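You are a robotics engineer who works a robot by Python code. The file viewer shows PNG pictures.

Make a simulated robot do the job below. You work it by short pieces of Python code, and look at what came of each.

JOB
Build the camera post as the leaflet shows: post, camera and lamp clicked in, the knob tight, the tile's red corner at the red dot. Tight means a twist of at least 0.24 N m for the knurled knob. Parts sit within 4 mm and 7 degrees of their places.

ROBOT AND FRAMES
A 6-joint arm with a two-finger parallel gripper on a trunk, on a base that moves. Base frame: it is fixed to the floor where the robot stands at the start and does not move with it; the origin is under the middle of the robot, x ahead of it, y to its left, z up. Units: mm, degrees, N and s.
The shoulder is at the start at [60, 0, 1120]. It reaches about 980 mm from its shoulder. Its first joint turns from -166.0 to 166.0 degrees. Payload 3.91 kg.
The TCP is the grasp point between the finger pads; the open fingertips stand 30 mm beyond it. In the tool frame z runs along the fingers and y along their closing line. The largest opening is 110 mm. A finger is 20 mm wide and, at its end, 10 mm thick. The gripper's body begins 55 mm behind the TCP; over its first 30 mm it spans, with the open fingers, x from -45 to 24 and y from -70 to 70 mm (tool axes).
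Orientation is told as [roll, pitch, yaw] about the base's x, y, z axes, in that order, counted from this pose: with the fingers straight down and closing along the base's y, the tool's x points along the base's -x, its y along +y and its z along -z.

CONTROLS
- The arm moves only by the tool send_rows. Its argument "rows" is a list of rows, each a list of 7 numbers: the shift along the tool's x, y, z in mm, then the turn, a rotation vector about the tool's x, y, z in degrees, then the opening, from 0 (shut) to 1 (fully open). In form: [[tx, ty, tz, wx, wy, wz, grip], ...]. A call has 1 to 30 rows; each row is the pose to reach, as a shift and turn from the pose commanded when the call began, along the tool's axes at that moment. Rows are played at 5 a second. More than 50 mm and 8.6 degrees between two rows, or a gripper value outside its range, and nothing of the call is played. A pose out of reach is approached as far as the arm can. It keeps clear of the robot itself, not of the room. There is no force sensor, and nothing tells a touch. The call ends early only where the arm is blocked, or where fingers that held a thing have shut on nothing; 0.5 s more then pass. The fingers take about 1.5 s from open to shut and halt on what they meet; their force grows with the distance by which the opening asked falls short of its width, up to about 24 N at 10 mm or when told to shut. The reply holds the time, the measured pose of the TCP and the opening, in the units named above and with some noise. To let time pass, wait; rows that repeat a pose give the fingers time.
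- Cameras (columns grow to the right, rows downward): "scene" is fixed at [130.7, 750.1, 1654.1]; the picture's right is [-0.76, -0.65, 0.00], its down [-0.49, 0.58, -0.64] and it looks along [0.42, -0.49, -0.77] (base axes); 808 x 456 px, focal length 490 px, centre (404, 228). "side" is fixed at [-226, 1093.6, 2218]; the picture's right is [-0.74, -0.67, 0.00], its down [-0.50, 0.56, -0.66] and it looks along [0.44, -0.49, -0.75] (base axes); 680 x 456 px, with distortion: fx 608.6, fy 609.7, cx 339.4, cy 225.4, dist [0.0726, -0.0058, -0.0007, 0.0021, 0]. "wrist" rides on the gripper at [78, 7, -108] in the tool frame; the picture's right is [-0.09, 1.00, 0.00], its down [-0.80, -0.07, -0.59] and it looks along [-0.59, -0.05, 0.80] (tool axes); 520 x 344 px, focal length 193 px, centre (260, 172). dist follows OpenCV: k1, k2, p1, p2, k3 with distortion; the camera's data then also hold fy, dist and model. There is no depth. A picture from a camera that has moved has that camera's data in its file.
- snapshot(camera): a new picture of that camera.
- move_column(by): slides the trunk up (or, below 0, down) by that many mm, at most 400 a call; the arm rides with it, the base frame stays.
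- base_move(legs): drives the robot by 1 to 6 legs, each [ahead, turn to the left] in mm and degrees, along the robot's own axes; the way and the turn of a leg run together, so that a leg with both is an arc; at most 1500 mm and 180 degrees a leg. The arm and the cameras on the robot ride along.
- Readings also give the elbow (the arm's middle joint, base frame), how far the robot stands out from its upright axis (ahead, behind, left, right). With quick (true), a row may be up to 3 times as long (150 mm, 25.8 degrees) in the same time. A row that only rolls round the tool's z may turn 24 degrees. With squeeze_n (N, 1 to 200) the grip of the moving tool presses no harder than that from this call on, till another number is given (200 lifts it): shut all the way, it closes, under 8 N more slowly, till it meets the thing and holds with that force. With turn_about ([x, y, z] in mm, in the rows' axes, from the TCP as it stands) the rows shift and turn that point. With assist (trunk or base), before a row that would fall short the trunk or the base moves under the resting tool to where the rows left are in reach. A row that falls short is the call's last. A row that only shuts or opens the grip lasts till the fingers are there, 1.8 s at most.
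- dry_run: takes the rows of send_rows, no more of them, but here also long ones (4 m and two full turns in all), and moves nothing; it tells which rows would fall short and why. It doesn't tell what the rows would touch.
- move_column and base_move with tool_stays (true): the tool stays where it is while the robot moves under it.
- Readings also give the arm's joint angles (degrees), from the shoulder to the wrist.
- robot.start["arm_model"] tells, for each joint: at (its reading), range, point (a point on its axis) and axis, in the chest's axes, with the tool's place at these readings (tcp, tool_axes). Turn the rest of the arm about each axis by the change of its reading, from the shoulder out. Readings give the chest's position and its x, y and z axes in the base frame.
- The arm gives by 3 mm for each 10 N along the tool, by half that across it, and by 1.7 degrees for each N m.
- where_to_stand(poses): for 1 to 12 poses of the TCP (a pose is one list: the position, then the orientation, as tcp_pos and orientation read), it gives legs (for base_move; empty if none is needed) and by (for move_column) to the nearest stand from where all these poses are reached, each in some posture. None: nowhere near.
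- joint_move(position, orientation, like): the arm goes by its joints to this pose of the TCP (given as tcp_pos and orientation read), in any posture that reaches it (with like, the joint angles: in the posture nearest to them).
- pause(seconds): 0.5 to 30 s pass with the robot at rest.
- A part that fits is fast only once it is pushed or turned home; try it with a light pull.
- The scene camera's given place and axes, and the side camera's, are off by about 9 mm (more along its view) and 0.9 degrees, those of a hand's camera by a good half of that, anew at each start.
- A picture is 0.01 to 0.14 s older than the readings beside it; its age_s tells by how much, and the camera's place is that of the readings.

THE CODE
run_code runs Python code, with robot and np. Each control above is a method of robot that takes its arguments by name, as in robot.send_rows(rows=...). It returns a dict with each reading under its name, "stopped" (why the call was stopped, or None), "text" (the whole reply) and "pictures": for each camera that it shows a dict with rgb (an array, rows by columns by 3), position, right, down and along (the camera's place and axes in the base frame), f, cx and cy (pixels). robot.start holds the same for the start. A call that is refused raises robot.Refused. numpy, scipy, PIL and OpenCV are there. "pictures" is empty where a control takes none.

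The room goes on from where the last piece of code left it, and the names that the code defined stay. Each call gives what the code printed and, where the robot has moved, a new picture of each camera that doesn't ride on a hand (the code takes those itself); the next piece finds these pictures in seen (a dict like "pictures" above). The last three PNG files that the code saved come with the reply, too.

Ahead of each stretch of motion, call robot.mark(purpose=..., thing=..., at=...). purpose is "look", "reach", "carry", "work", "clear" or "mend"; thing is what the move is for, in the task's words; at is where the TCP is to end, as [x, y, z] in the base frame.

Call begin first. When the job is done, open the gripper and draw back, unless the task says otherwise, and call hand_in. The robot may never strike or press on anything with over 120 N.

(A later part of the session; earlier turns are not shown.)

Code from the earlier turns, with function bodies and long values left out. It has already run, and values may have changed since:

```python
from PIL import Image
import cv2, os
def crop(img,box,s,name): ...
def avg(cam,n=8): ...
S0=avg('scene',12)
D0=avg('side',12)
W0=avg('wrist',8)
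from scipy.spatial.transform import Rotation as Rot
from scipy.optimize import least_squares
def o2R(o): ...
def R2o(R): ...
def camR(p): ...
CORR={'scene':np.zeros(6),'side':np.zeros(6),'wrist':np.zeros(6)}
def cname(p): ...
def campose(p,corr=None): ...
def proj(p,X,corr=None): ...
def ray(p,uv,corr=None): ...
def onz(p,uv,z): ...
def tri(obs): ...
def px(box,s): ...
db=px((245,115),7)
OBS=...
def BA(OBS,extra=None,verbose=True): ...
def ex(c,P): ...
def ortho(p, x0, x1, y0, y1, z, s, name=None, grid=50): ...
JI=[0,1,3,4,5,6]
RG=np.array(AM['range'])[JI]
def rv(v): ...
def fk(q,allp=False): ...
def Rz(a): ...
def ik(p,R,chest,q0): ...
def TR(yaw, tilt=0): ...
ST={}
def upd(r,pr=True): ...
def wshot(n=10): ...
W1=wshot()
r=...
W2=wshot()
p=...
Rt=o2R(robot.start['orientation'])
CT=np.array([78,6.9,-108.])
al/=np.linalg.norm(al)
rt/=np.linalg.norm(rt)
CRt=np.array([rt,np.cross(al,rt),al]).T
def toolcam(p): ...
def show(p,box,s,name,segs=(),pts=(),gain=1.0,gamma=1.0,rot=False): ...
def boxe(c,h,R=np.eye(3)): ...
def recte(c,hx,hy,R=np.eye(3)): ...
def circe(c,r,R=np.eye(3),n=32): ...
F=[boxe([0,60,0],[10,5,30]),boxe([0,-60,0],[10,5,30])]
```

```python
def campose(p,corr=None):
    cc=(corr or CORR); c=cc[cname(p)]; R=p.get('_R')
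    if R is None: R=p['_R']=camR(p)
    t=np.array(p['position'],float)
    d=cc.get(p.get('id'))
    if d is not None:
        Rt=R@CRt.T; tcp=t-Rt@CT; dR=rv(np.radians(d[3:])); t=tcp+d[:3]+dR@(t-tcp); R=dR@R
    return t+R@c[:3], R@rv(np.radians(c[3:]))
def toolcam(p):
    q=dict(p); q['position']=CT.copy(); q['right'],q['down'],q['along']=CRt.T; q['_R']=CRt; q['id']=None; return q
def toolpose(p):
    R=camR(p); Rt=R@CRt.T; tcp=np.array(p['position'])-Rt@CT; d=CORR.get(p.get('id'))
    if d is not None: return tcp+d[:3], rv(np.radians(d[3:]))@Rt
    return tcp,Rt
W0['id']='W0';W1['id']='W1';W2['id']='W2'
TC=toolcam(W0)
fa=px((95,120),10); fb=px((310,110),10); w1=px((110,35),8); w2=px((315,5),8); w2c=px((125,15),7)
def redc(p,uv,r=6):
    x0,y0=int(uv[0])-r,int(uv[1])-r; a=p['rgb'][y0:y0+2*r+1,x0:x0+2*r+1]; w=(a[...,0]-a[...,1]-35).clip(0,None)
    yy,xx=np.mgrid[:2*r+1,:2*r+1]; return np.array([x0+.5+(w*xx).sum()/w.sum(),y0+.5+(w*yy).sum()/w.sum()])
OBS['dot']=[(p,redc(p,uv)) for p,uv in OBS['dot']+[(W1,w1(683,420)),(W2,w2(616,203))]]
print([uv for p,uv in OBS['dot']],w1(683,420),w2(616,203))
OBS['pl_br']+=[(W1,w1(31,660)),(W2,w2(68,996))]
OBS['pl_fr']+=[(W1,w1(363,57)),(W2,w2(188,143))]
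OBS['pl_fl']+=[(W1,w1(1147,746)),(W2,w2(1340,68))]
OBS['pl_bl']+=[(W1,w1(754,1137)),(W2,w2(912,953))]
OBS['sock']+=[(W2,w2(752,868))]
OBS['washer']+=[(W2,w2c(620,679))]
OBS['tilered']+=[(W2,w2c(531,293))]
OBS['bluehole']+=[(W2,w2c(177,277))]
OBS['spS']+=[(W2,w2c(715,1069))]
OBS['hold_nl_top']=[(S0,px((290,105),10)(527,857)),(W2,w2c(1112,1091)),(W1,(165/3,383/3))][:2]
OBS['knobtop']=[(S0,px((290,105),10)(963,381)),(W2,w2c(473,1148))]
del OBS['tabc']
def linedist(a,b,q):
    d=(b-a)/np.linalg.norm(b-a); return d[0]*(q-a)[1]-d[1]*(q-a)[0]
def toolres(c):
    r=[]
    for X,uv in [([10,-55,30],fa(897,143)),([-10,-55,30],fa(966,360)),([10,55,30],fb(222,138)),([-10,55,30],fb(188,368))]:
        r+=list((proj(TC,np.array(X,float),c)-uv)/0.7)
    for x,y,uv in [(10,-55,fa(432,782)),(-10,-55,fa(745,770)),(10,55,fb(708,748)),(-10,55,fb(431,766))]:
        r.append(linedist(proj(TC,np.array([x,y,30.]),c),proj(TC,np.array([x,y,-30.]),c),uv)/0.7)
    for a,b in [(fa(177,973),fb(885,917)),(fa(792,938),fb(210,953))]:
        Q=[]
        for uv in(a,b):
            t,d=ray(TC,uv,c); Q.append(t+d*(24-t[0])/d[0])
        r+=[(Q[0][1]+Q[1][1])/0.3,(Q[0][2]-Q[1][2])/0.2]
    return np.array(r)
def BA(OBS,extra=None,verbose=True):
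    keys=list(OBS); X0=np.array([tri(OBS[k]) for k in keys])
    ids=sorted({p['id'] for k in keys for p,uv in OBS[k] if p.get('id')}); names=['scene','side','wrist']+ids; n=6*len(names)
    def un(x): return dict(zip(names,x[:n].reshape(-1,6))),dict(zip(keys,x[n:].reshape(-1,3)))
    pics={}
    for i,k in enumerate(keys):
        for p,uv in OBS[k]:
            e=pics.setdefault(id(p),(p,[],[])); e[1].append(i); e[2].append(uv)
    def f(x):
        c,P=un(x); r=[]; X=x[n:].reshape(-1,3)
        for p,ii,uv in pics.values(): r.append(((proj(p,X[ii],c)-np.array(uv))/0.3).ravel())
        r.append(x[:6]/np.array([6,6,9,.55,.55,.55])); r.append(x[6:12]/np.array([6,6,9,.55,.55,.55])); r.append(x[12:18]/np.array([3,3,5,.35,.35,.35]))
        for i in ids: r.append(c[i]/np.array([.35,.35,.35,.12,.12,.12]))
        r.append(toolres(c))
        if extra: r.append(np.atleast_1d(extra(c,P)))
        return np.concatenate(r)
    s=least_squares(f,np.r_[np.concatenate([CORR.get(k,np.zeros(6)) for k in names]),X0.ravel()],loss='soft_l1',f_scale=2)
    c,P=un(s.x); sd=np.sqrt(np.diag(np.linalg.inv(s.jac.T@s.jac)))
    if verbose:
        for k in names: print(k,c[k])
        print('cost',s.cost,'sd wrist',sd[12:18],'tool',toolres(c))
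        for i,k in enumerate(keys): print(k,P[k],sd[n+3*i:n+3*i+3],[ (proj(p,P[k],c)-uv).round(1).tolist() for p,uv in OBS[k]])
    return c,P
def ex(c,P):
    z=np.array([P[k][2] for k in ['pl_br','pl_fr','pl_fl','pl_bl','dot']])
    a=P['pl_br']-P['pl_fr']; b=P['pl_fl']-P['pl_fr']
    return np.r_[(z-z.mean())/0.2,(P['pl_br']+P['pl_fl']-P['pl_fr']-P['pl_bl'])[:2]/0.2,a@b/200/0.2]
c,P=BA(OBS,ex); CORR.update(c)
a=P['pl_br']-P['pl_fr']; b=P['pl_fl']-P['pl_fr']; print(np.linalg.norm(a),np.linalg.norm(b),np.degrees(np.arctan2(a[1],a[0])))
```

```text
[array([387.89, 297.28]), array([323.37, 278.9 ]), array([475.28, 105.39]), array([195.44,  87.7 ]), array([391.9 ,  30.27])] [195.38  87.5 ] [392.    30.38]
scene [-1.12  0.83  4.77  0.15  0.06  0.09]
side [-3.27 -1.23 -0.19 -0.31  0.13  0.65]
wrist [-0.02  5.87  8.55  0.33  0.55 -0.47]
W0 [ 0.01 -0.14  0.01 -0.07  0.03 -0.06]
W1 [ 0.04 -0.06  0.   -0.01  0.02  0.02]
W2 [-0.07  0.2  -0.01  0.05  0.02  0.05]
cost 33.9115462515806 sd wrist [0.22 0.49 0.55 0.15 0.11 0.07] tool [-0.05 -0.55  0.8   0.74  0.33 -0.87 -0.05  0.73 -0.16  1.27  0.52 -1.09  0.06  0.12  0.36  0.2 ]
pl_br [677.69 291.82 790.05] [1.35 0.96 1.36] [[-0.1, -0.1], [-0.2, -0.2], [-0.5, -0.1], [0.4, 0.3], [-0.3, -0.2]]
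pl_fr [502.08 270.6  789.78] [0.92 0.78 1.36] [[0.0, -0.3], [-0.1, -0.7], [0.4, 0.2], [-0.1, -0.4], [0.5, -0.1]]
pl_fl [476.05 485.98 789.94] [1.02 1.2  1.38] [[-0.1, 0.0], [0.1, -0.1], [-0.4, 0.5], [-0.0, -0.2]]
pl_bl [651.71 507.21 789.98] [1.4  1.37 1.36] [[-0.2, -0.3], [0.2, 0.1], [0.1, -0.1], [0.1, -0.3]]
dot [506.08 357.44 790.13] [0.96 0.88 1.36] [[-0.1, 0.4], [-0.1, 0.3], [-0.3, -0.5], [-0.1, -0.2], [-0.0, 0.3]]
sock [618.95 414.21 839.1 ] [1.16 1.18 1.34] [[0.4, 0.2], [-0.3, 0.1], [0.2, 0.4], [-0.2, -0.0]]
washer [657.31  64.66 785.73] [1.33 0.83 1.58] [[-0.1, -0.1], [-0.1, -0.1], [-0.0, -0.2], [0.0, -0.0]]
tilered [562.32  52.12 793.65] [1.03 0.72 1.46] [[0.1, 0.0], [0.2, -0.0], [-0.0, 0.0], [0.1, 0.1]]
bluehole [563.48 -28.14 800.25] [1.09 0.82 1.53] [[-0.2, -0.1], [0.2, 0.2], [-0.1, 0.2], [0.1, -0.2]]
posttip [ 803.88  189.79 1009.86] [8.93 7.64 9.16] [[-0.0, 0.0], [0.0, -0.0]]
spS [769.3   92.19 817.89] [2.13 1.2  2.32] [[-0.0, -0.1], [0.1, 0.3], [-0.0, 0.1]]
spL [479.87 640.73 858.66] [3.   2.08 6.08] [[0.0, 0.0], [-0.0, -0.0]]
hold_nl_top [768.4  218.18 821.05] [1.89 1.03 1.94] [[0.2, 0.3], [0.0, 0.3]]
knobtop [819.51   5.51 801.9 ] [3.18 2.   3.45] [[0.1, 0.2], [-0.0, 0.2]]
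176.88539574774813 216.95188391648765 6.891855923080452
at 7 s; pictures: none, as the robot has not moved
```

```python
from scipy.spatial.transform import Slerp
CMD={'p':np.array([589.4,151.3,1064.4]),'R':o2R([0,0,8.2]),'g':110.}
LOG=[]
def chest(): return (np.array([160.2,148.3,CHZ[0]]),Rz(8.15))
CHZ=[1120.]
def rvec(R): return Rot.from_matrix(R).as_rotvec()
def plan(wps,v=45,w=8.0,sm=2.0):
    # wps: list of (pos, R or None, opening mm or None, [speed mm/row])
    Ps=[CMD['p']];Rs=[CMD['R']];Gs=[CMD['g']];T=[0.]
    for wp in wps:
        p=np.array(wp[0],float); R=wp[1] if len(wp)>1 and wp[1] is not None else Rs[-1]; g=wp[2] if len(wp)>2 and wp[2] is not None else Gs[-1]; vv=wp[3] if len(wp)>3 else v
        T.append(T[-1]+max(np.linalg.norm(p-Ps[-1])/vv,np.degrees(np.linalg.norm(rvec(Rs[-1].T@R)))/w,0.05)); Ps.append(p);Rs.append(R);Gs.append(g)
    T=np.array(T); Ps=np.array(Ps); sl=Slerp(T,Rot.from_matrix(Rs)); sm=min(sm,T[-1])
    n=int(np.ceil(T[-1]+sm-1e-6)); out=[]
    for i in range(1,n+1):
        t=(i*(T[-1]+sm)/n-np.linspace(0,sm,15)).clip(0,T[-1])
        out.append((np.array([np.interp(t,T,Ps[:,k]).mean() for k in range(3)]),sl(t).mean().as_matrix(),np.interp(t,T,Gs).mean()))
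    return out
def torows(poses):
    return [[*map(float,CMD['R'].T@(p-CMD['p'])),*map(float,np.degrees(rvec(CMD['R'].T@R))),float(np.clip(g/110,0,1))] for p,R,g in poses]
def qnow(): return np.array(ST['joint angles'])[JI]
def check(poses,pr=True,q=None):
    q=qnow() if q is None else q; Q=[]; e=0
    for p,R,g in poses:
        q,er=ik(p,R,chest(),q); Q.append(q); e=max(e,er)
    Q=np.array(Q); ok=e<1 and (Q>RG[:,0]+1).all() and (Q<RG[:,1]-1).all()
    if pr or not ok: print('rows',len(poses),'ok',ok,'err',round(e,2),'min',Q.min(0).round(),'max',Q.max(0).round(),'end',Q[-1].round())
    return ok
def play(poses,**kw):
    for i in range(0,len(poses),30):
        ch=poses[i:i+30]
        r=upd(robot.send_rows(rows=torows(ch),**kw))
        CMD['p'],CMD['R'],CMD['g']=ch[-1]
        dp=np.array(r['tcp_pos'])-CMD['p']; dr=np.degrees(rvec(o2R(r['orientation'])@CMD['R'].T))
        LOG.append((CMD['p'].copy(),CMD['R'].copy(),dp,dr,r['joint angles']))
        print('   meas-cmd',dp,dr,'trunk',r.get('trunk travel left (down, up)'))
        if r['stopped']: print(r['text']); break
    return r
def go(wps,v=45,w=8.0,sm=2.0,**kw):
    poses=plan(wps,v,w,sm)
    assert check(poses,False)
    return play(poses,**kw)
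def grip(g,**kw): return play([(CMD['p'],CMD['R'],g)],**kw)
WP={}
def W(name,n=12):
    p=avg('wrist',n); p['id']=name; p['st']=dict(ST); p['cmd']=(CMD['p'].copy(),CMD['R'].copy()); WP[name]=p
    t,R=toolpose(p); print('   cam-derived - cmd',t-CMD['p'],np.degrees(rvec(R@CMD['R'].T)))
    return p
robot.mark(purpose='reach',thing='post',at=[800,190,985])
r=go([([775,187,1035],TR(7),50)])
print(r['text'], r['pictures'].keys())
W3=W('W3'); S3=avg('scene',4); D3=avg('side',4)
show(W3,(0,0,520,344),3,'a.png'); show(W3,(210,60,330,190),9,'b.png',gamma=0.6)
```

```text
t 9.2 tcp [776.5, 187.2, 1035.1] ori [0.0, 0.2, 6.6] open 50.1 q [5.1, 32.0, 0.0, 96.3, -0.1, 52.0, -3.7] stopped None
   meas-cmd [1.5 0.2 0.1] [-0.02  0.2  -0.4 ] trunk [-545.0, 65.0]
clock: 9.2
tcp_pos: [776.5, 187.2, 1035.1]
orientation: [0.0, 0.2, 6.6]
opening: 50.1
joint angles: [5.1, 32.0, 0.0, 96.3, -0.1, 52.0, -3.7]
elbow: [462.4, 170.8, 1440.8]
joints allow a turn about the tool's z of: [170.0, -160.0]
trunk travel left (down, up): [-545.0, 65.0]
robot x, y, heading: [159.2, 147.4, 8.2]
stands out: [664.0, 260.0, 263.0, 263.0]
chest position: [161.1, 149.2, 1118.7]
chest axes: [[0.99, 0.1408, -0.0001], [-0.1408, 0.99, 0.0], [0.0001, 0.0, 1.0]] dict_keys([])
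   cam-derived - cmd [1.18 0.11 0.49] [ 0.    0.16 -0.18]
at 9 s; pictures: scene, side, a.png, b.png
```

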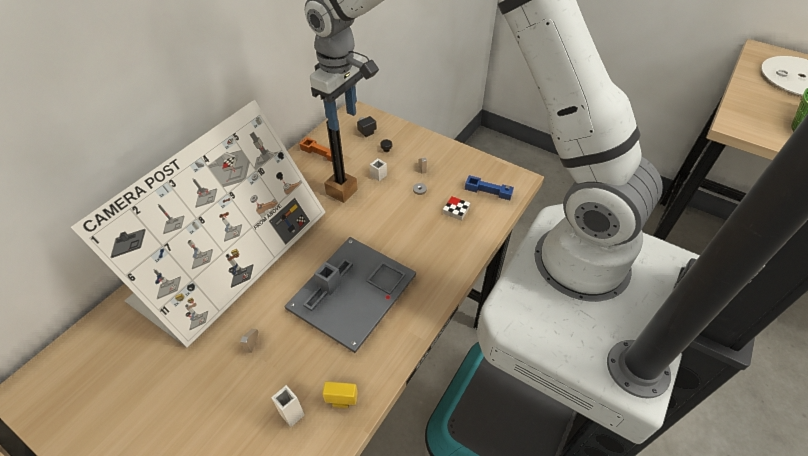

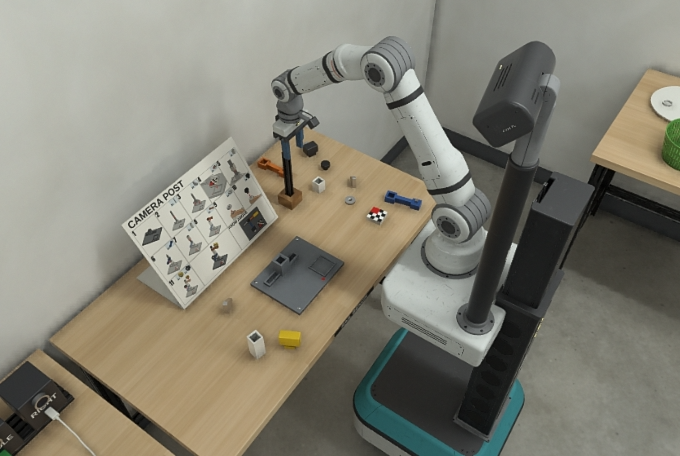

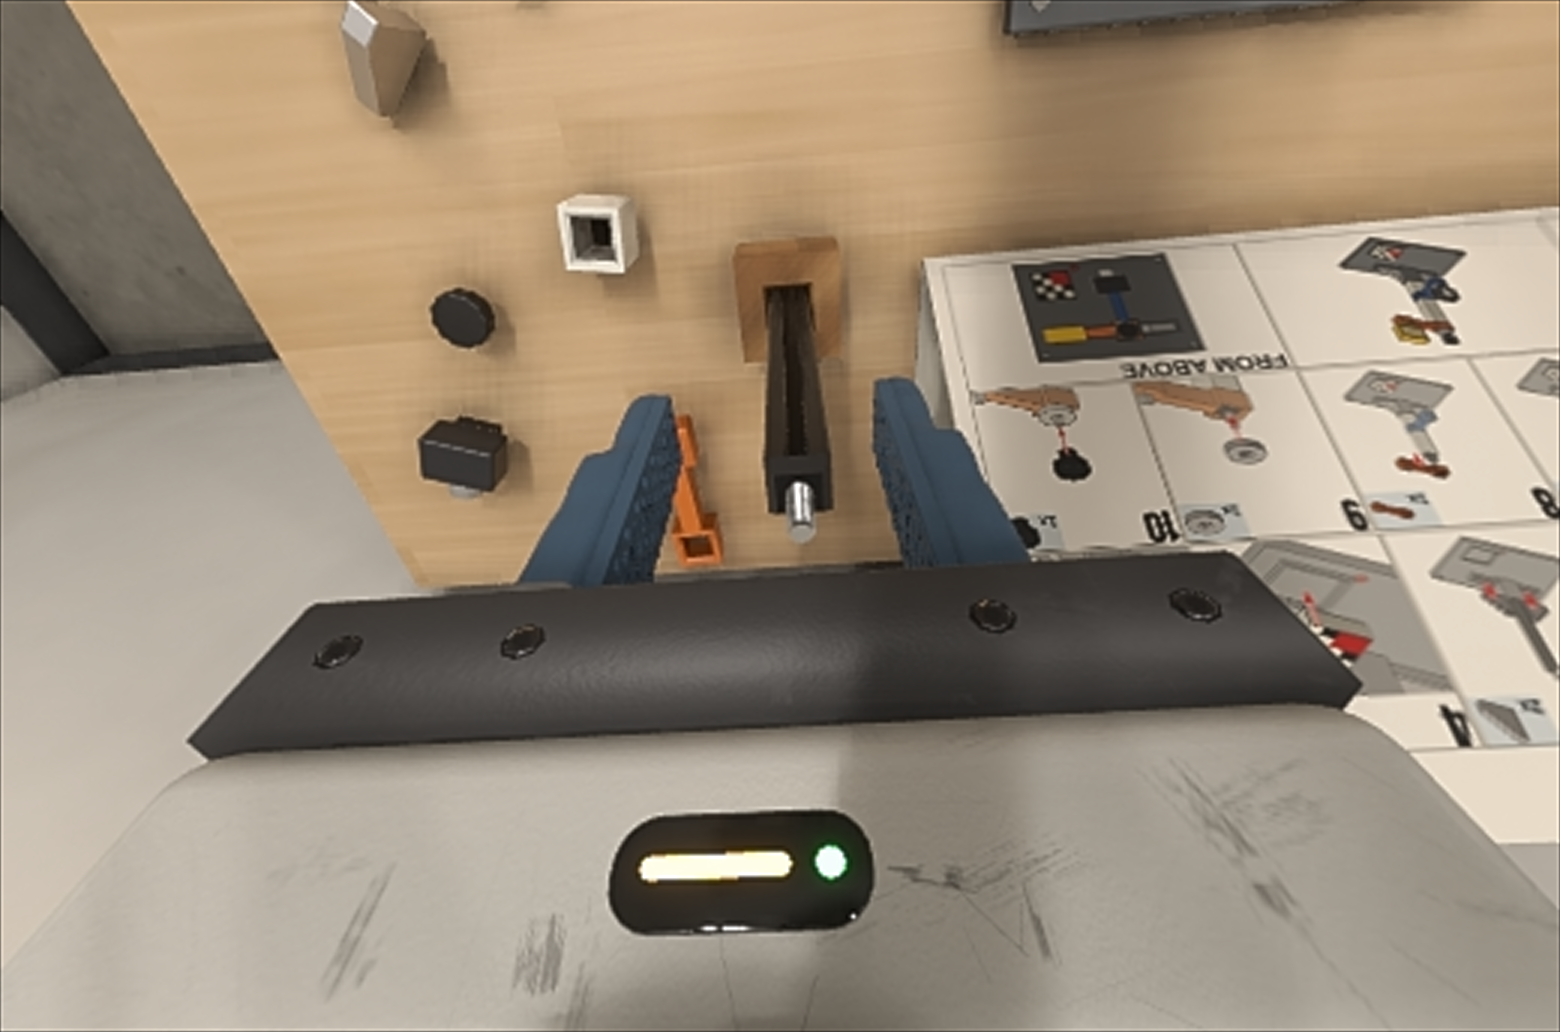

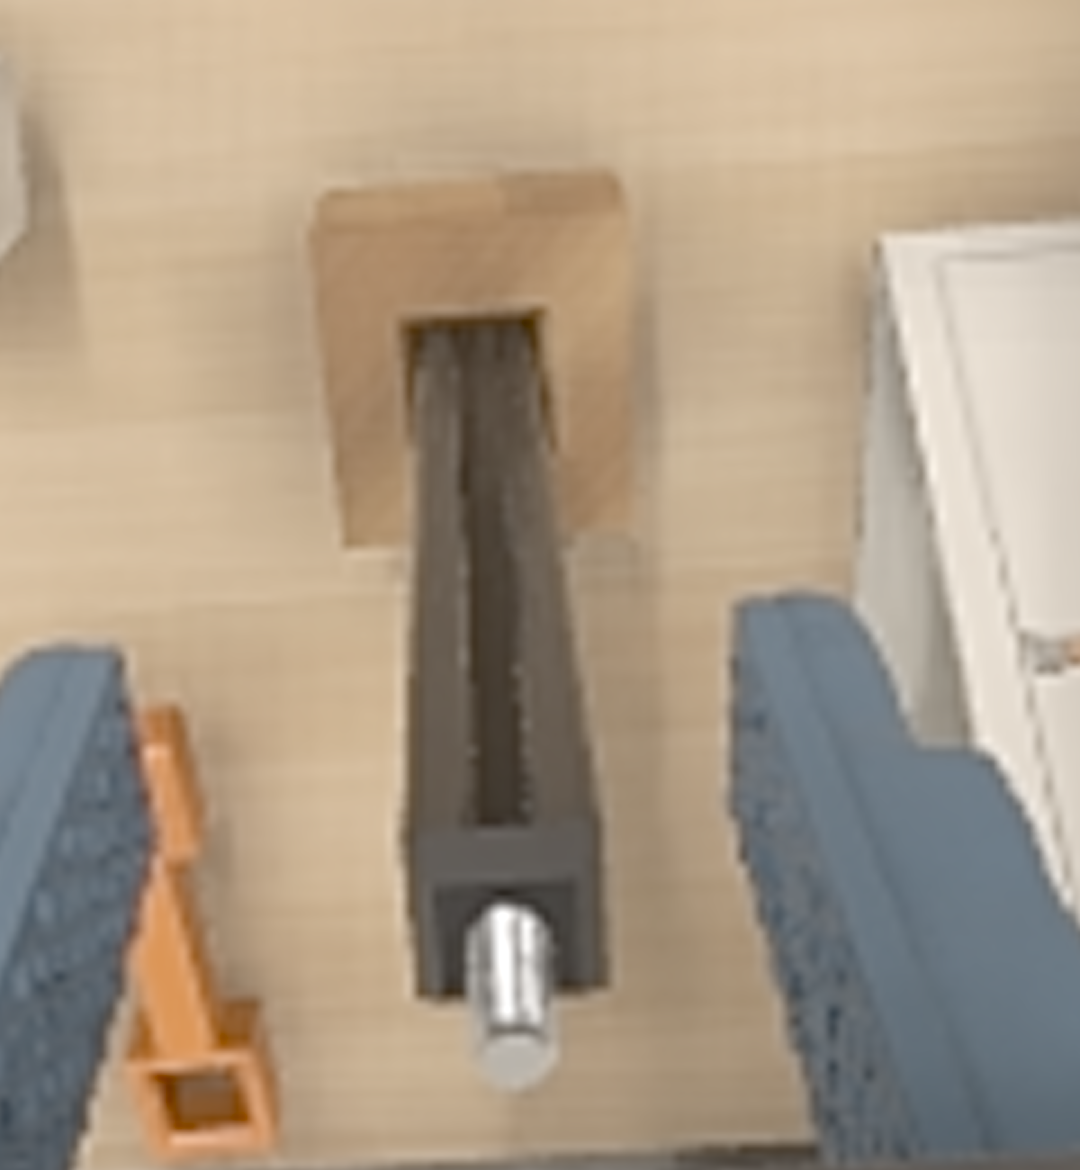

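```python
show(W3,(320,65,520,185),8,'a.png',rot=True,gamma=0.8); show(W3,(105,0,255,195),7,'b.png',gamma=0.7); show(S0,(320,105,440,200),12,'c.png',gamma=0.7)
```

```text
at 9 s; pictures: a.png, b.png, c.png
```

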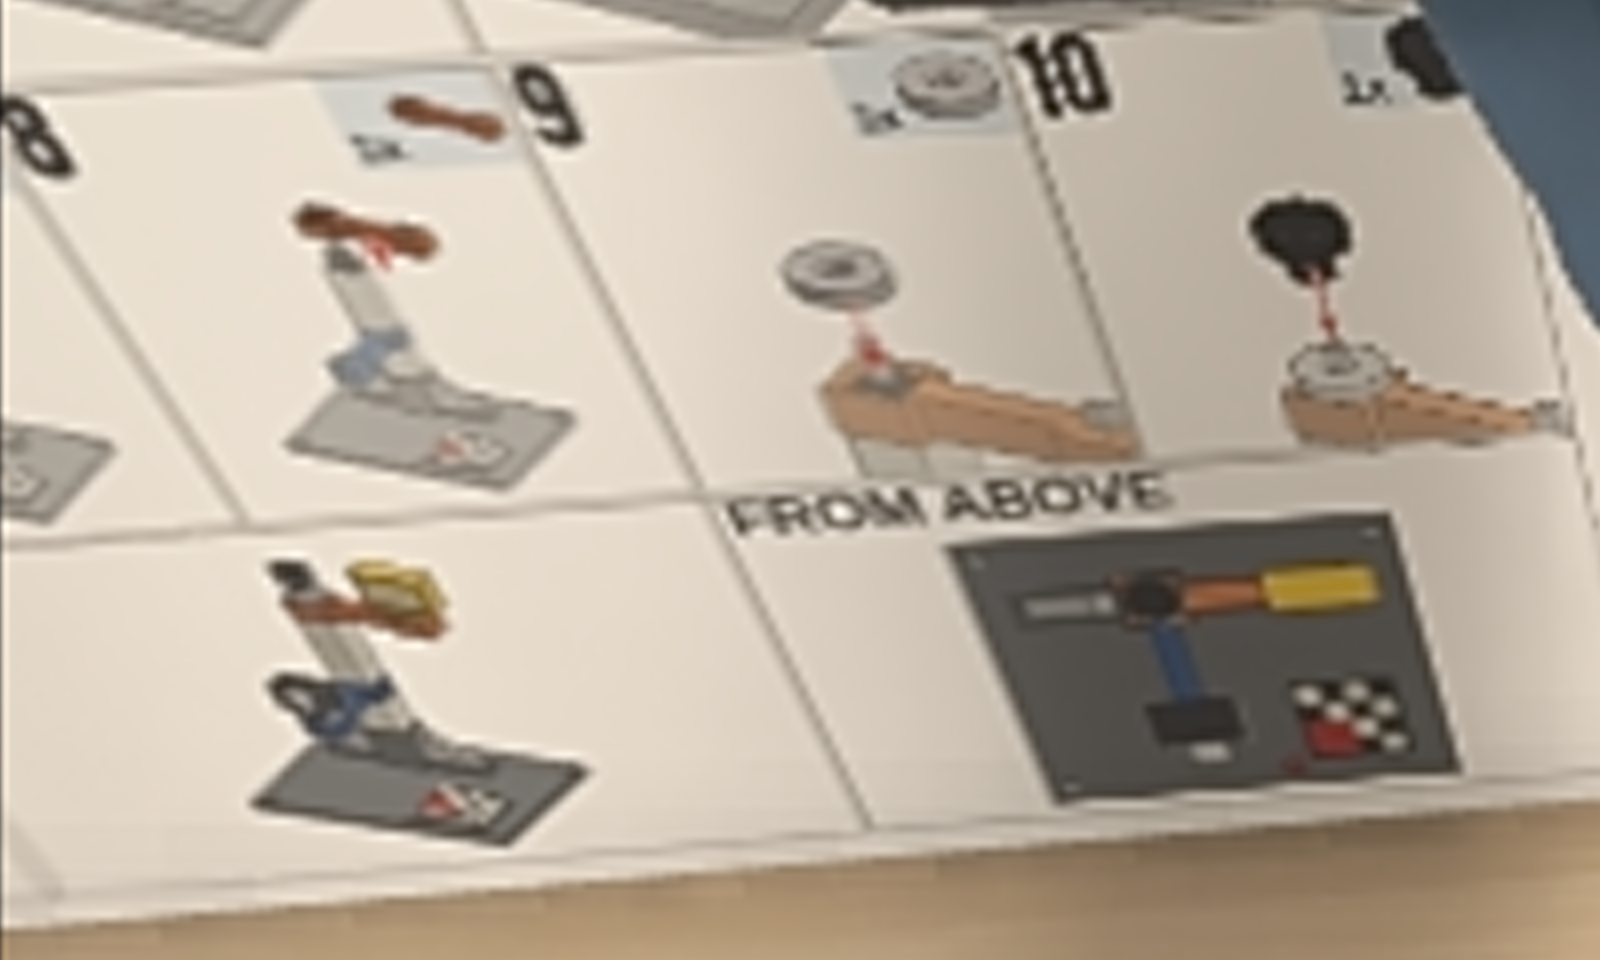

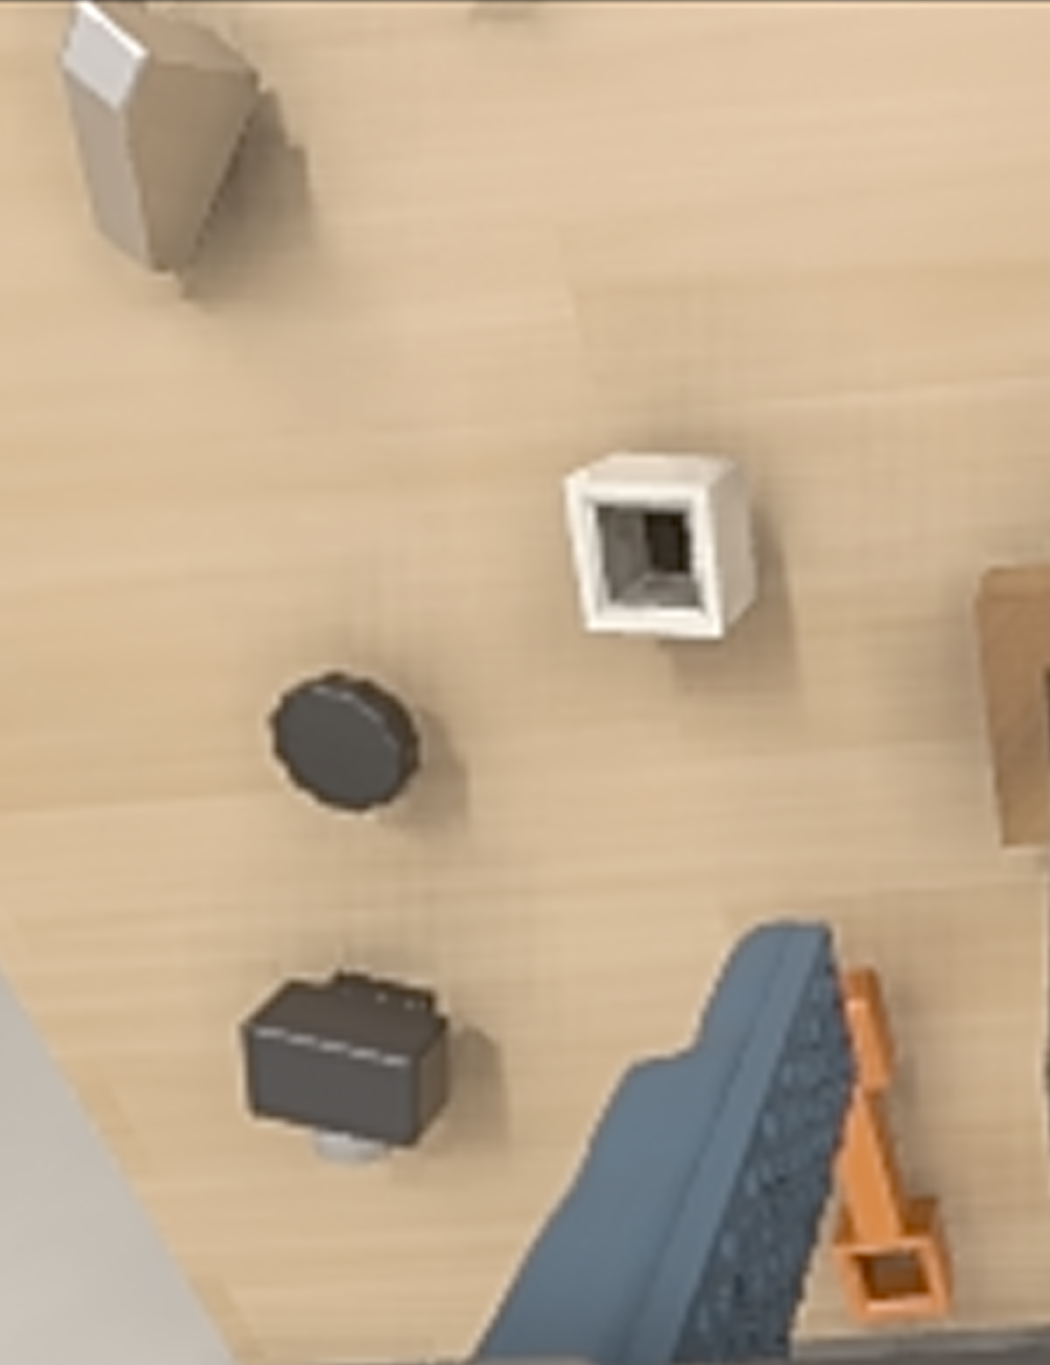

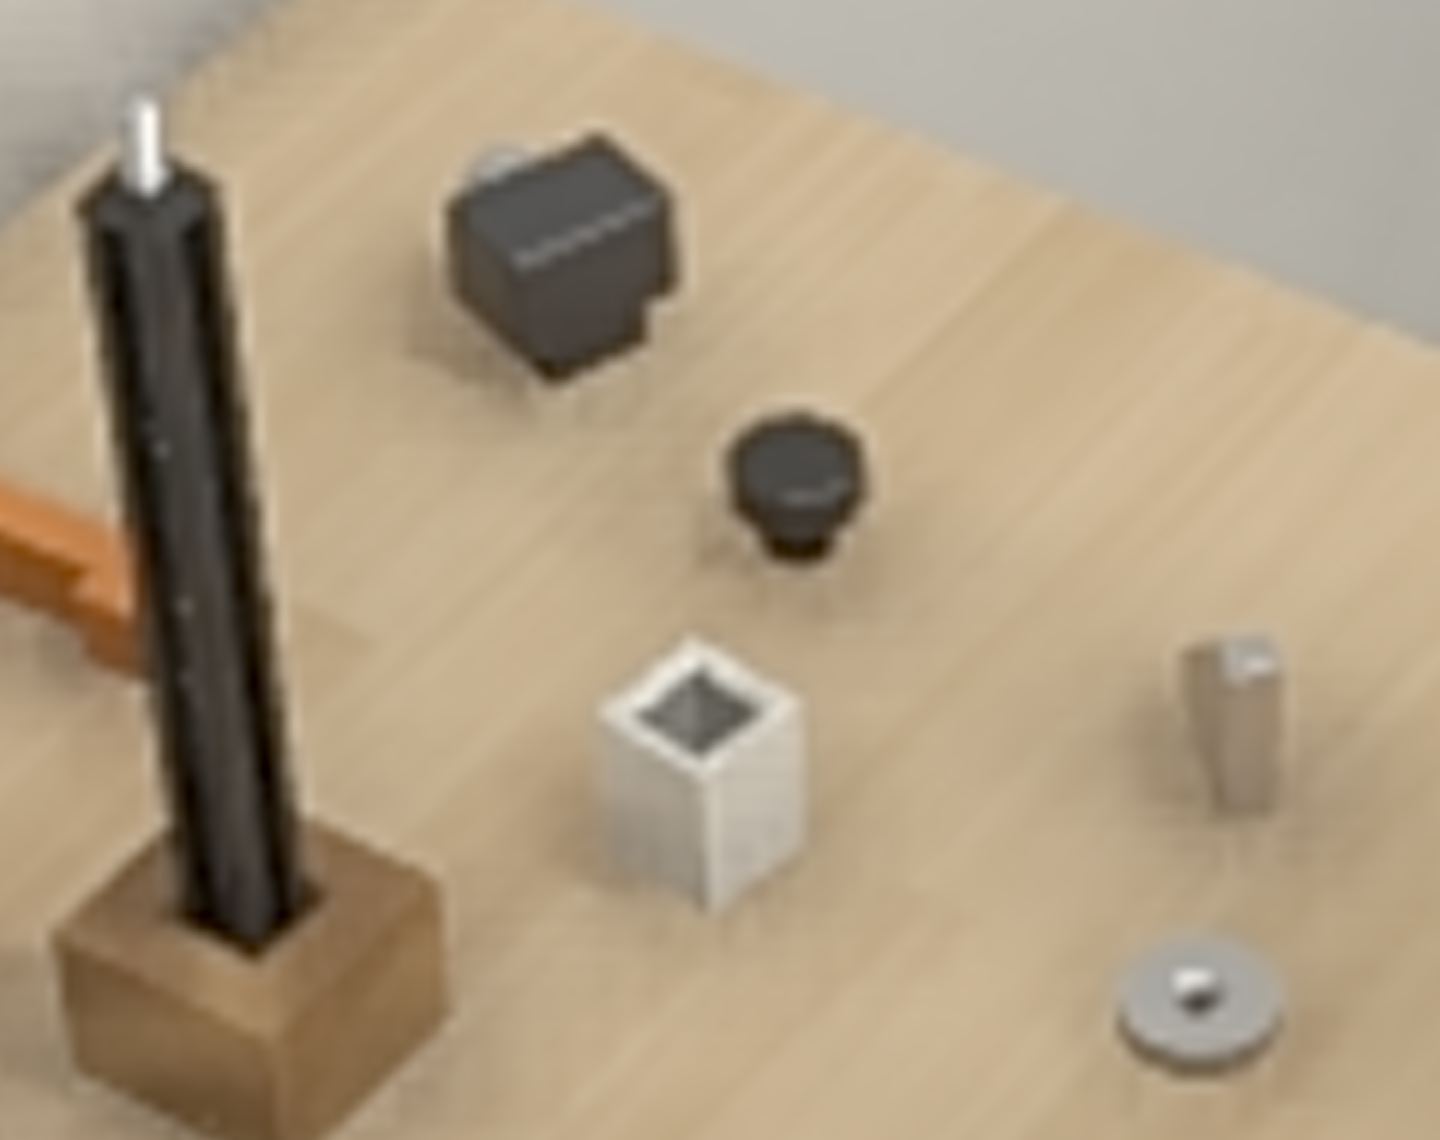

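```python
w3=px((105,0),7); w3p=px((210,60),9); s3=px((320,105),12)
OBS['posttip']=[(S0,s3(143,100)),(D0,db(285,222)),(W3,w3p(519,1060))]
OBS['spS']+=[(W3,w3(644,559))]
OBS['spS_a']=[(S0,s3(599,711)),(W3,w3(724,639)),(W2,w2c(765,1115))]
OBS['spS_b']=[(S0,s3(694,638)),(W3,w3(584,631)),(W2,w2c(668,1112))]
OBS['spS_c']=[(S0,s3(805,704)),(W3,w3(564,477)),(W2,w2c(662,1022))]
OBS['knobtop']=[(S0,s3(795,458)),(W2,w2c(473,1150)),(W3,w3(336,748))]
OBS['hold_nl_top']+=[(W3,w3p(636,208))]
OBS['hold_nr_top']=[(S0,s3(443,884)),(W3,w3p(310,229))]
OBS['post_fl']=[(S0,s3(74,208)),(W3,w3p(610,988))]
OBS['post_nr']=[(S0,s3(220,184)),(W3,w3p(402,834))]
OBS['camtop']=[(S0,s3(558,197)),(W3,w3(330,1087))]
OBS['orring']=[(S0,px((290,105),10)(177,370)),(W3,w3p(200,1102))]
OBS['g2top']=[(S0,s3(1250,655)),(W3,w3(104,56))]
OBS['leaf_br']=[(S0,(60+1060/4,90+487/4)),(W3,w3p(877,237)),(W2,(909/3,501/3)),(W1,(251/3,417/3))]
c,P=BA(OBS,ex); CORR.update(c)
```

```text
scene [-1.45  1.22  0.48  0.17 -0.01  0.04]
side [-3.54 -2.64 -8.95 -0.35  0.09  0.54]
wrist [-0.06  5.31  8.76  0.11  0.57 -0.47]
W0 [ 0.02 -0.13 -0.02 -0.12  0.04 -0.05]
W1 [ 0.07 -0.05  0.01 -0.02  0.03 -0.01]
W2 [ 0.02  0.22  0.18  0.08 -0.02  0.08]
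W3 [-0.13 -0.04 -0.18  0.02 -0.02  0.01]
cost 55.176942531229656 sd wrist [0.2  0.42 0.53 0.11 0.1  0.06] tool [-0.35 -0.67  0.57  0.62  0.52 -0.98  0.06  0.63 -0.03  1.21  0.28 -1.14  0.01  0.02  0.25  0.14]
pl_br [679.79 292.79 788.63] [0.89 0.74 1.13] [[-0.1, -0.1], [-0.2, -0.2], [-0.7, -0.2], [0.4, 0.5], [-0.4, -0.2]]
pl_fr [503.33 271.28 788.34] [0.66 0.64 1.13] [[0.0, -0.2], [-0.1, -0.6], [0.3, 0.1], [-0.2, -0.2], [0.5, -0.1]]
pl_fl [477.   487.58 788.46] [0.84 0.89 1.14] [[-0.1, -0.0], [0.1, -0.1], [-0.3, 0.5], [0.1, -0.2]]
pl_bl [653.51 509.13 788.57] [1.03 0.95 1.13] [[-0.2, -0.3], [0.3, 0.0], [0.3, -0.1], [-0.1, -0.3]]
dot [507.25 358.41 788.7 ] [0.73 0.69 1.13] [[-0.1, 0.3], [-0.0, 0.3], [-0.3, -0.5], [-0.1, -0.1], [-0.0, 0.3]]
sock [620.47 415.77 838.02] [0.83 0.88 1.19] [[0.4, 0.2], [-0.2, 0.2], [0.2, 0.4], [-0.2, 0.0]]
washer [659.2   64.93 785.08] [0.94 0.74 1.42] [[-0.0, -0.1], [0.0, -0.1], [-0.0, -0.2], [0.0, 0.0]]
tilered [563.84  52.28 793.04] [0.75 0.65 1.34] [[0.1, 0.0], [0.2, 0.1], [0.0, 0.1], [0.1, 0.1]]
bluehole [565.03 -28.08 799.73] [0.8  0.76 1.42] [[-0.2, -0.1], [0.1, 0.3], [-0.1, 0.2], [-0.0, -0.1]]
posttip [ 802.58  195.59 1016.75] [1.32 0.45 1.63] [[-0.7, -0.5], [-0.2, -0.3], [-0.0, -0.4]]
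spS [772.74  91.97 816.07] [1.   0.83 1.59] [[-0.1, -0.1], [0.1, 0.3], [-0.1, 0.2], [0.0, -0.1]]
spL [480.41 643.28 857.74] [2.94 1.64 6.05] [[0.0, 0.0], [-0.0, -0.0]]
hold_nl_top [770.85 219.84 820.67] [0.94 0.75 1.57] [[0.0, 0.3], [0.4, 0.5], [-0.4, -0.1]]
knobtop [822.47   5.29 801.51] [1.42 1.32 2.09] [[0.3, -0.1], [-0.1, 0.1], [0.2, 0.0]]
spS_a [788.19 107.89 817.8 ] [1.08 0.81 1.67] [[-0.5, -0.0], [-0.1, -0.1], [-0.1, -0.0]]
spS_b [788.09  76.85 817.85] [1.1  0.92 1.85] [[-0.0, -0.3], [0.1, 0.0], [-0.0, -0.3]]
spS_c [757.65  76.26 814.01] [0.98 0.88 1.8 ] [[-0.1, 0.4], [-0.2, -0.1], [0.1, 0.3]]
hold_nr_top [777.64 164.71 816.24] [1.   0.76 1.75] [[-0.1, -0.0], [-0.0, -0.0]]
post_fl [810.78 206.38 994.13] [1.16 0.51 1.51] [[0.0, 0.0], [0.0, 0.0]]
post_nr [793.36 184.55 994.48] [1.2  0.45 1.8 ] [[0.8, 0.3], [0.1, 0.2]]
camtop [913.19 -15.82 815.41] [3.49 3.28 4.61] [[0.2, -0.0], [0.1, 0.1]]
orring [989.84 134.92 797.97] [2.53 1.33 2.72] [[0.0, 0.0], [0.0, 0.0]]
g2top [692.29   8.48 820.46] [0.85 1.2  1.78] [[0.0, -0.0], [0.0, 0.0]]
leaf_br [782.35 272.13 782.68] [1.07 0.83 1.4 ] [[0.4, 0.2], [0.2, 0.4], [0.2, 0.1], [-0.1, -0.4]]
at 9 s; pictures: none, as the robot has not moved
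```

```python
def adopt(dp,dr=(0,0,0)):
    CMD['p']=CMD['p']+np.array(dp,float); CMD['R']=rv(np.radians(dr))@CMD['R']
adopt([1.2,.1,.3],[0,.17,-.2])
robot.mark(purpose='reach',thing='post',at=[802,195.5,974])
go([([801.8,195.4,1005],TR(7),44),([801.8,195.4,974],None,40)],v=25)
W4=W('W4')
def poste(x,y,zs=994,yaw=7,L=214): return boxe([x,y,zs-L/2],[10,10,L/2],Rz(yaw))+circe([x,y,zs+22],4)
show(W4,(190,50,350,200),7,'a.png',[poste(801.8,195.4)],gamma=0.6)
```

```text
t 10.5 tcp [800.6, 195.3, 972.3] ori [0.1, 0.0, 7.3] open 40.0 q [4.5, 39.9, 0.0, 93.0, 0.3, 47.1, -3.8] stopped None
   meas-cmd [-1.2 -0.1 -1.7] [0.1  0.01 0.3 ] trunk [-545.0, 65.0]
   cam-derived - cmd [-0.98 -0.07 -1.61] [0.2  0.01 0.29]
at 11 s; pictures: scene, side, a.png
```

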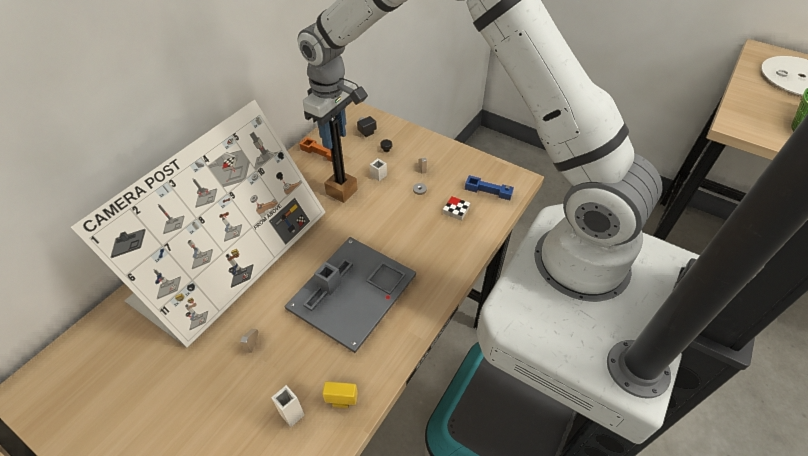

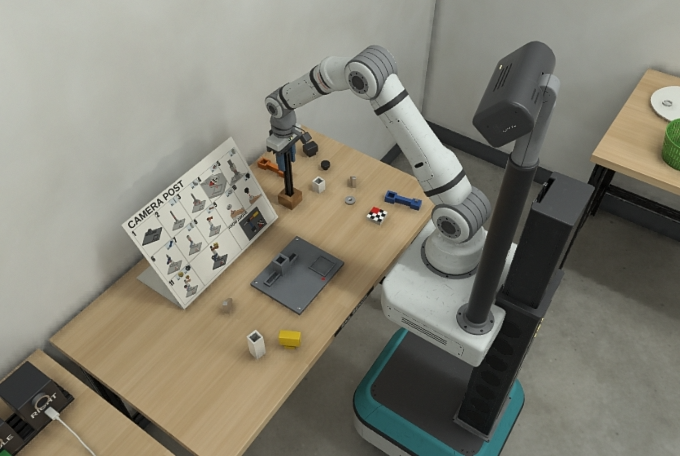

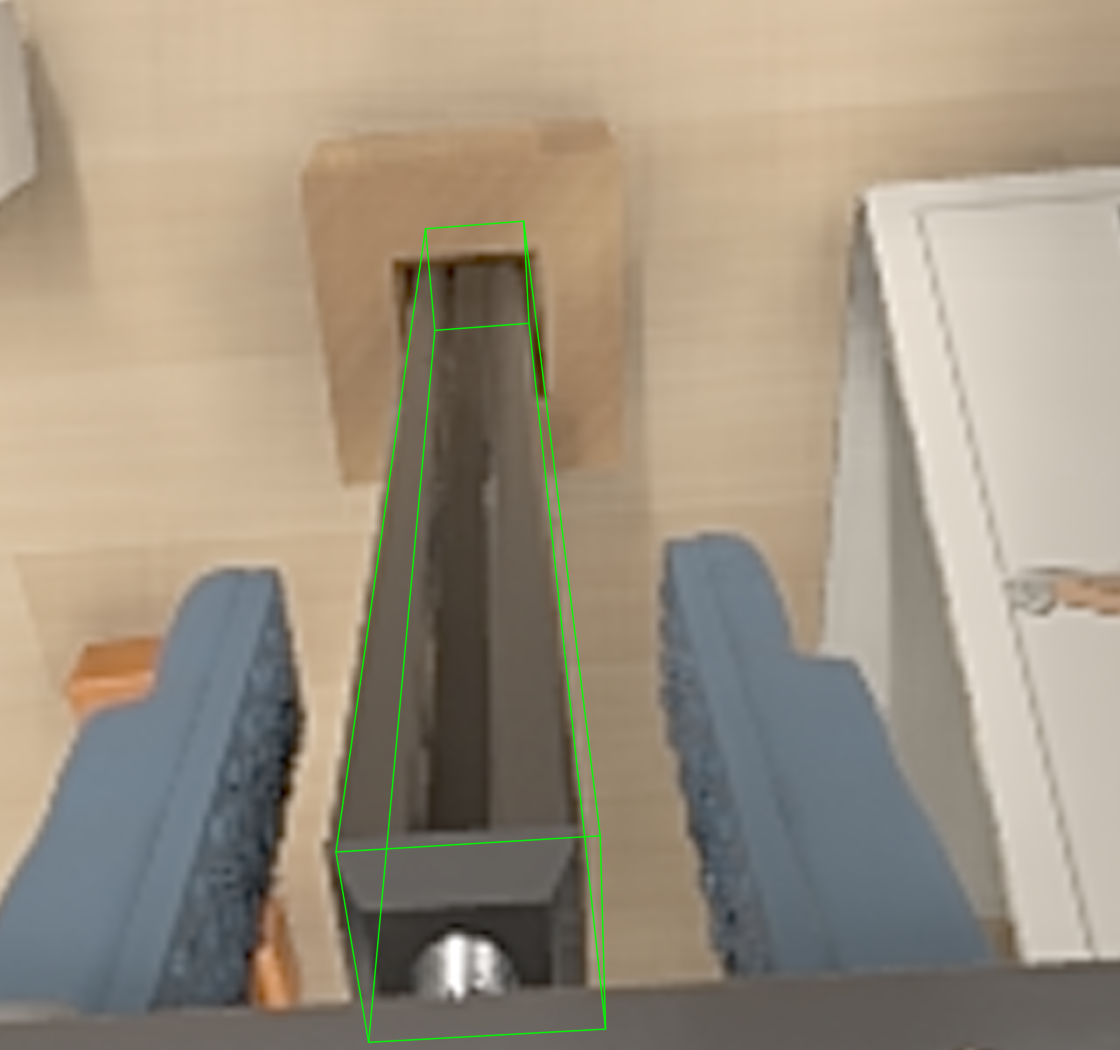

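```python
adopt([-.5,0,-.5],[0.05,0,.15])
grip(0)
W5=W('W5',6)
robot.mark(purpose='carry',thing='post',at=[620.5,415.8,1052])
x,y=CMD['p'][:2]
go([([x,y,1050],None,None,25),([x-15,y+18,1075]),([630,404,1075],TR(7)),([620.5,415.8,1052],None,None,25)])
W6=W('W6'); S6=avg('scene',4); D6=avg('side',4)
show(W6,(0,0,520,344),3,'a.png'); show(W6,(200,50,320,170),10,'b.png',gamma=0.6); show(S6,(280,160,390,320),7,'c.png',gamma=0.7)
```

```text
t 11.9 tcp [800.4, 194.8, 972.3] ori [0.1, 0.0, 7.3] open 19.6 q [4.5, 39.9, 0.0, 93.1, 0.3, 47.0, -3.8] stopped None
   meas-cmd [-0.9 -0.6 -1.2] [0.05 0.01 0.15] trunk [-545.0, 65.0]
   cam-derived - cmd [-0.71 -0.57 -1.13] [0.15 0.03 0.14]
Traceback (most recent call last):
  File "code15", line 7, in <module>
    go([([x,y,1050],None,None,25),([x-15,y+18,1075]),([630,404,1075],TR(7)),([620.5,415.8,1052],None,None,25)])
    ~~^^^^^^^^^^^^^^^^^^^^^^^^^^^^^^^^^^^^^^^^^^^^^^^^^^^^^^^^^^^^^^^^^^^^^^^^^^^^^^^^^^^^^^^^^^^^^^^^^^^^^^^^^
  File "code11", line 41, in go
    poses=plan(wps,v,w,sm)
  File "code11", line 13, in plan
    T.append(T[-1]+max(np.linalg.norm(p-Ps[-1])/vv,np.degrees(np.linalg.norm(rvec(Rs[-1].T@R)))/w,0.05)); Ps.append(p);Rs.append(R);Gs.append(g)
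                                                                                  ~~~~~~~~^~
ValueError: matmul: Input operand 1 does not have enough dimensions (has 0, gufunc core with signature (n?,k),(k,m?)->(n?,m?) requires 1)
at 12 s; pictures: scene, side
```

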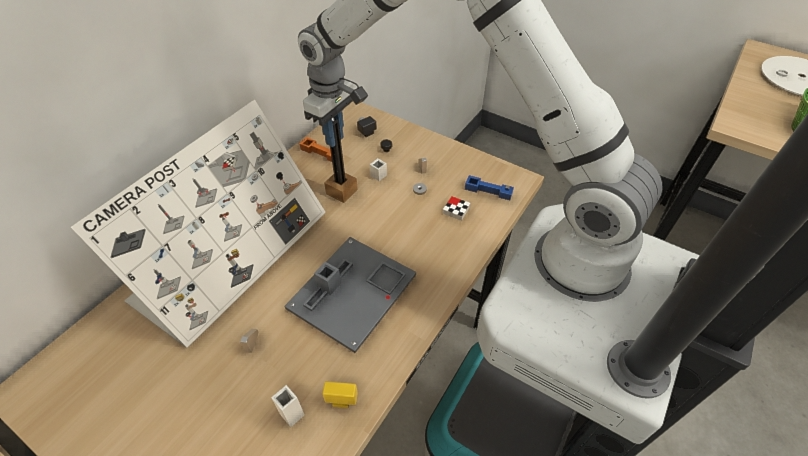

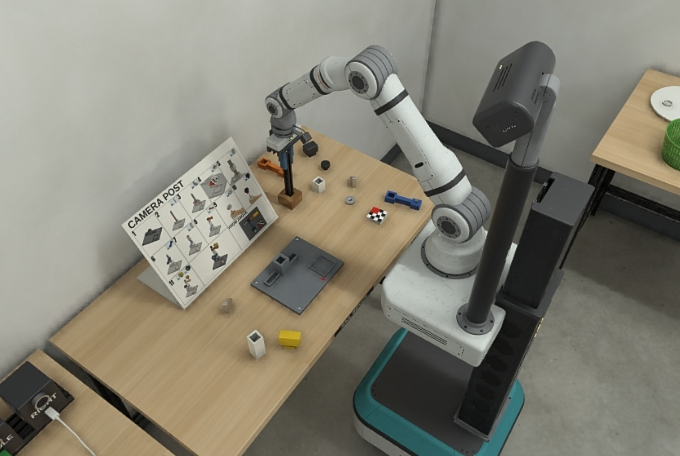

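```python
_plan=plan
def plan(wps,v=45,w=8.0,sm=2.0): return _plan([wp if isinstance(wp,tuple) else (wp,) for wp in wps],v,w,sm)
go([([x,y,1050],None,None,25),[x-15,y+18,1072],([630,404,1072],TR(7)),([620.5,415.8,1052],None,None,25)])
W6=W('W6'); S6=avg('scene',4); D6=avg('side',4)
show(W6,(0,0,520,344),3,'a.png'); show(W6,(200,50,320,170),10,'b.png',gamma=0.6); show(S6,(280,160,390,320),7,'c.png',gamma=0.7)
```

```text
t 15.1 tcp [620.3, 416.8, 1050.1] ori [0.1, 0.0, 7.3] open 19.6 q [-24.6, 21.1, 0.0, 111.7, 0.3, 47.1, 25.3] stopped None
   meas-cmd [-0.2  1.  -1.9] [0.1  0.01 0.3 ] trunk [-545.0, 65.0]
   cam-derived - cmd [-0.54  2.2  -1.42] [0.26 0.1  0.19]
at 15 s; pictures: scene, side, a.png, b.png, c.png
```

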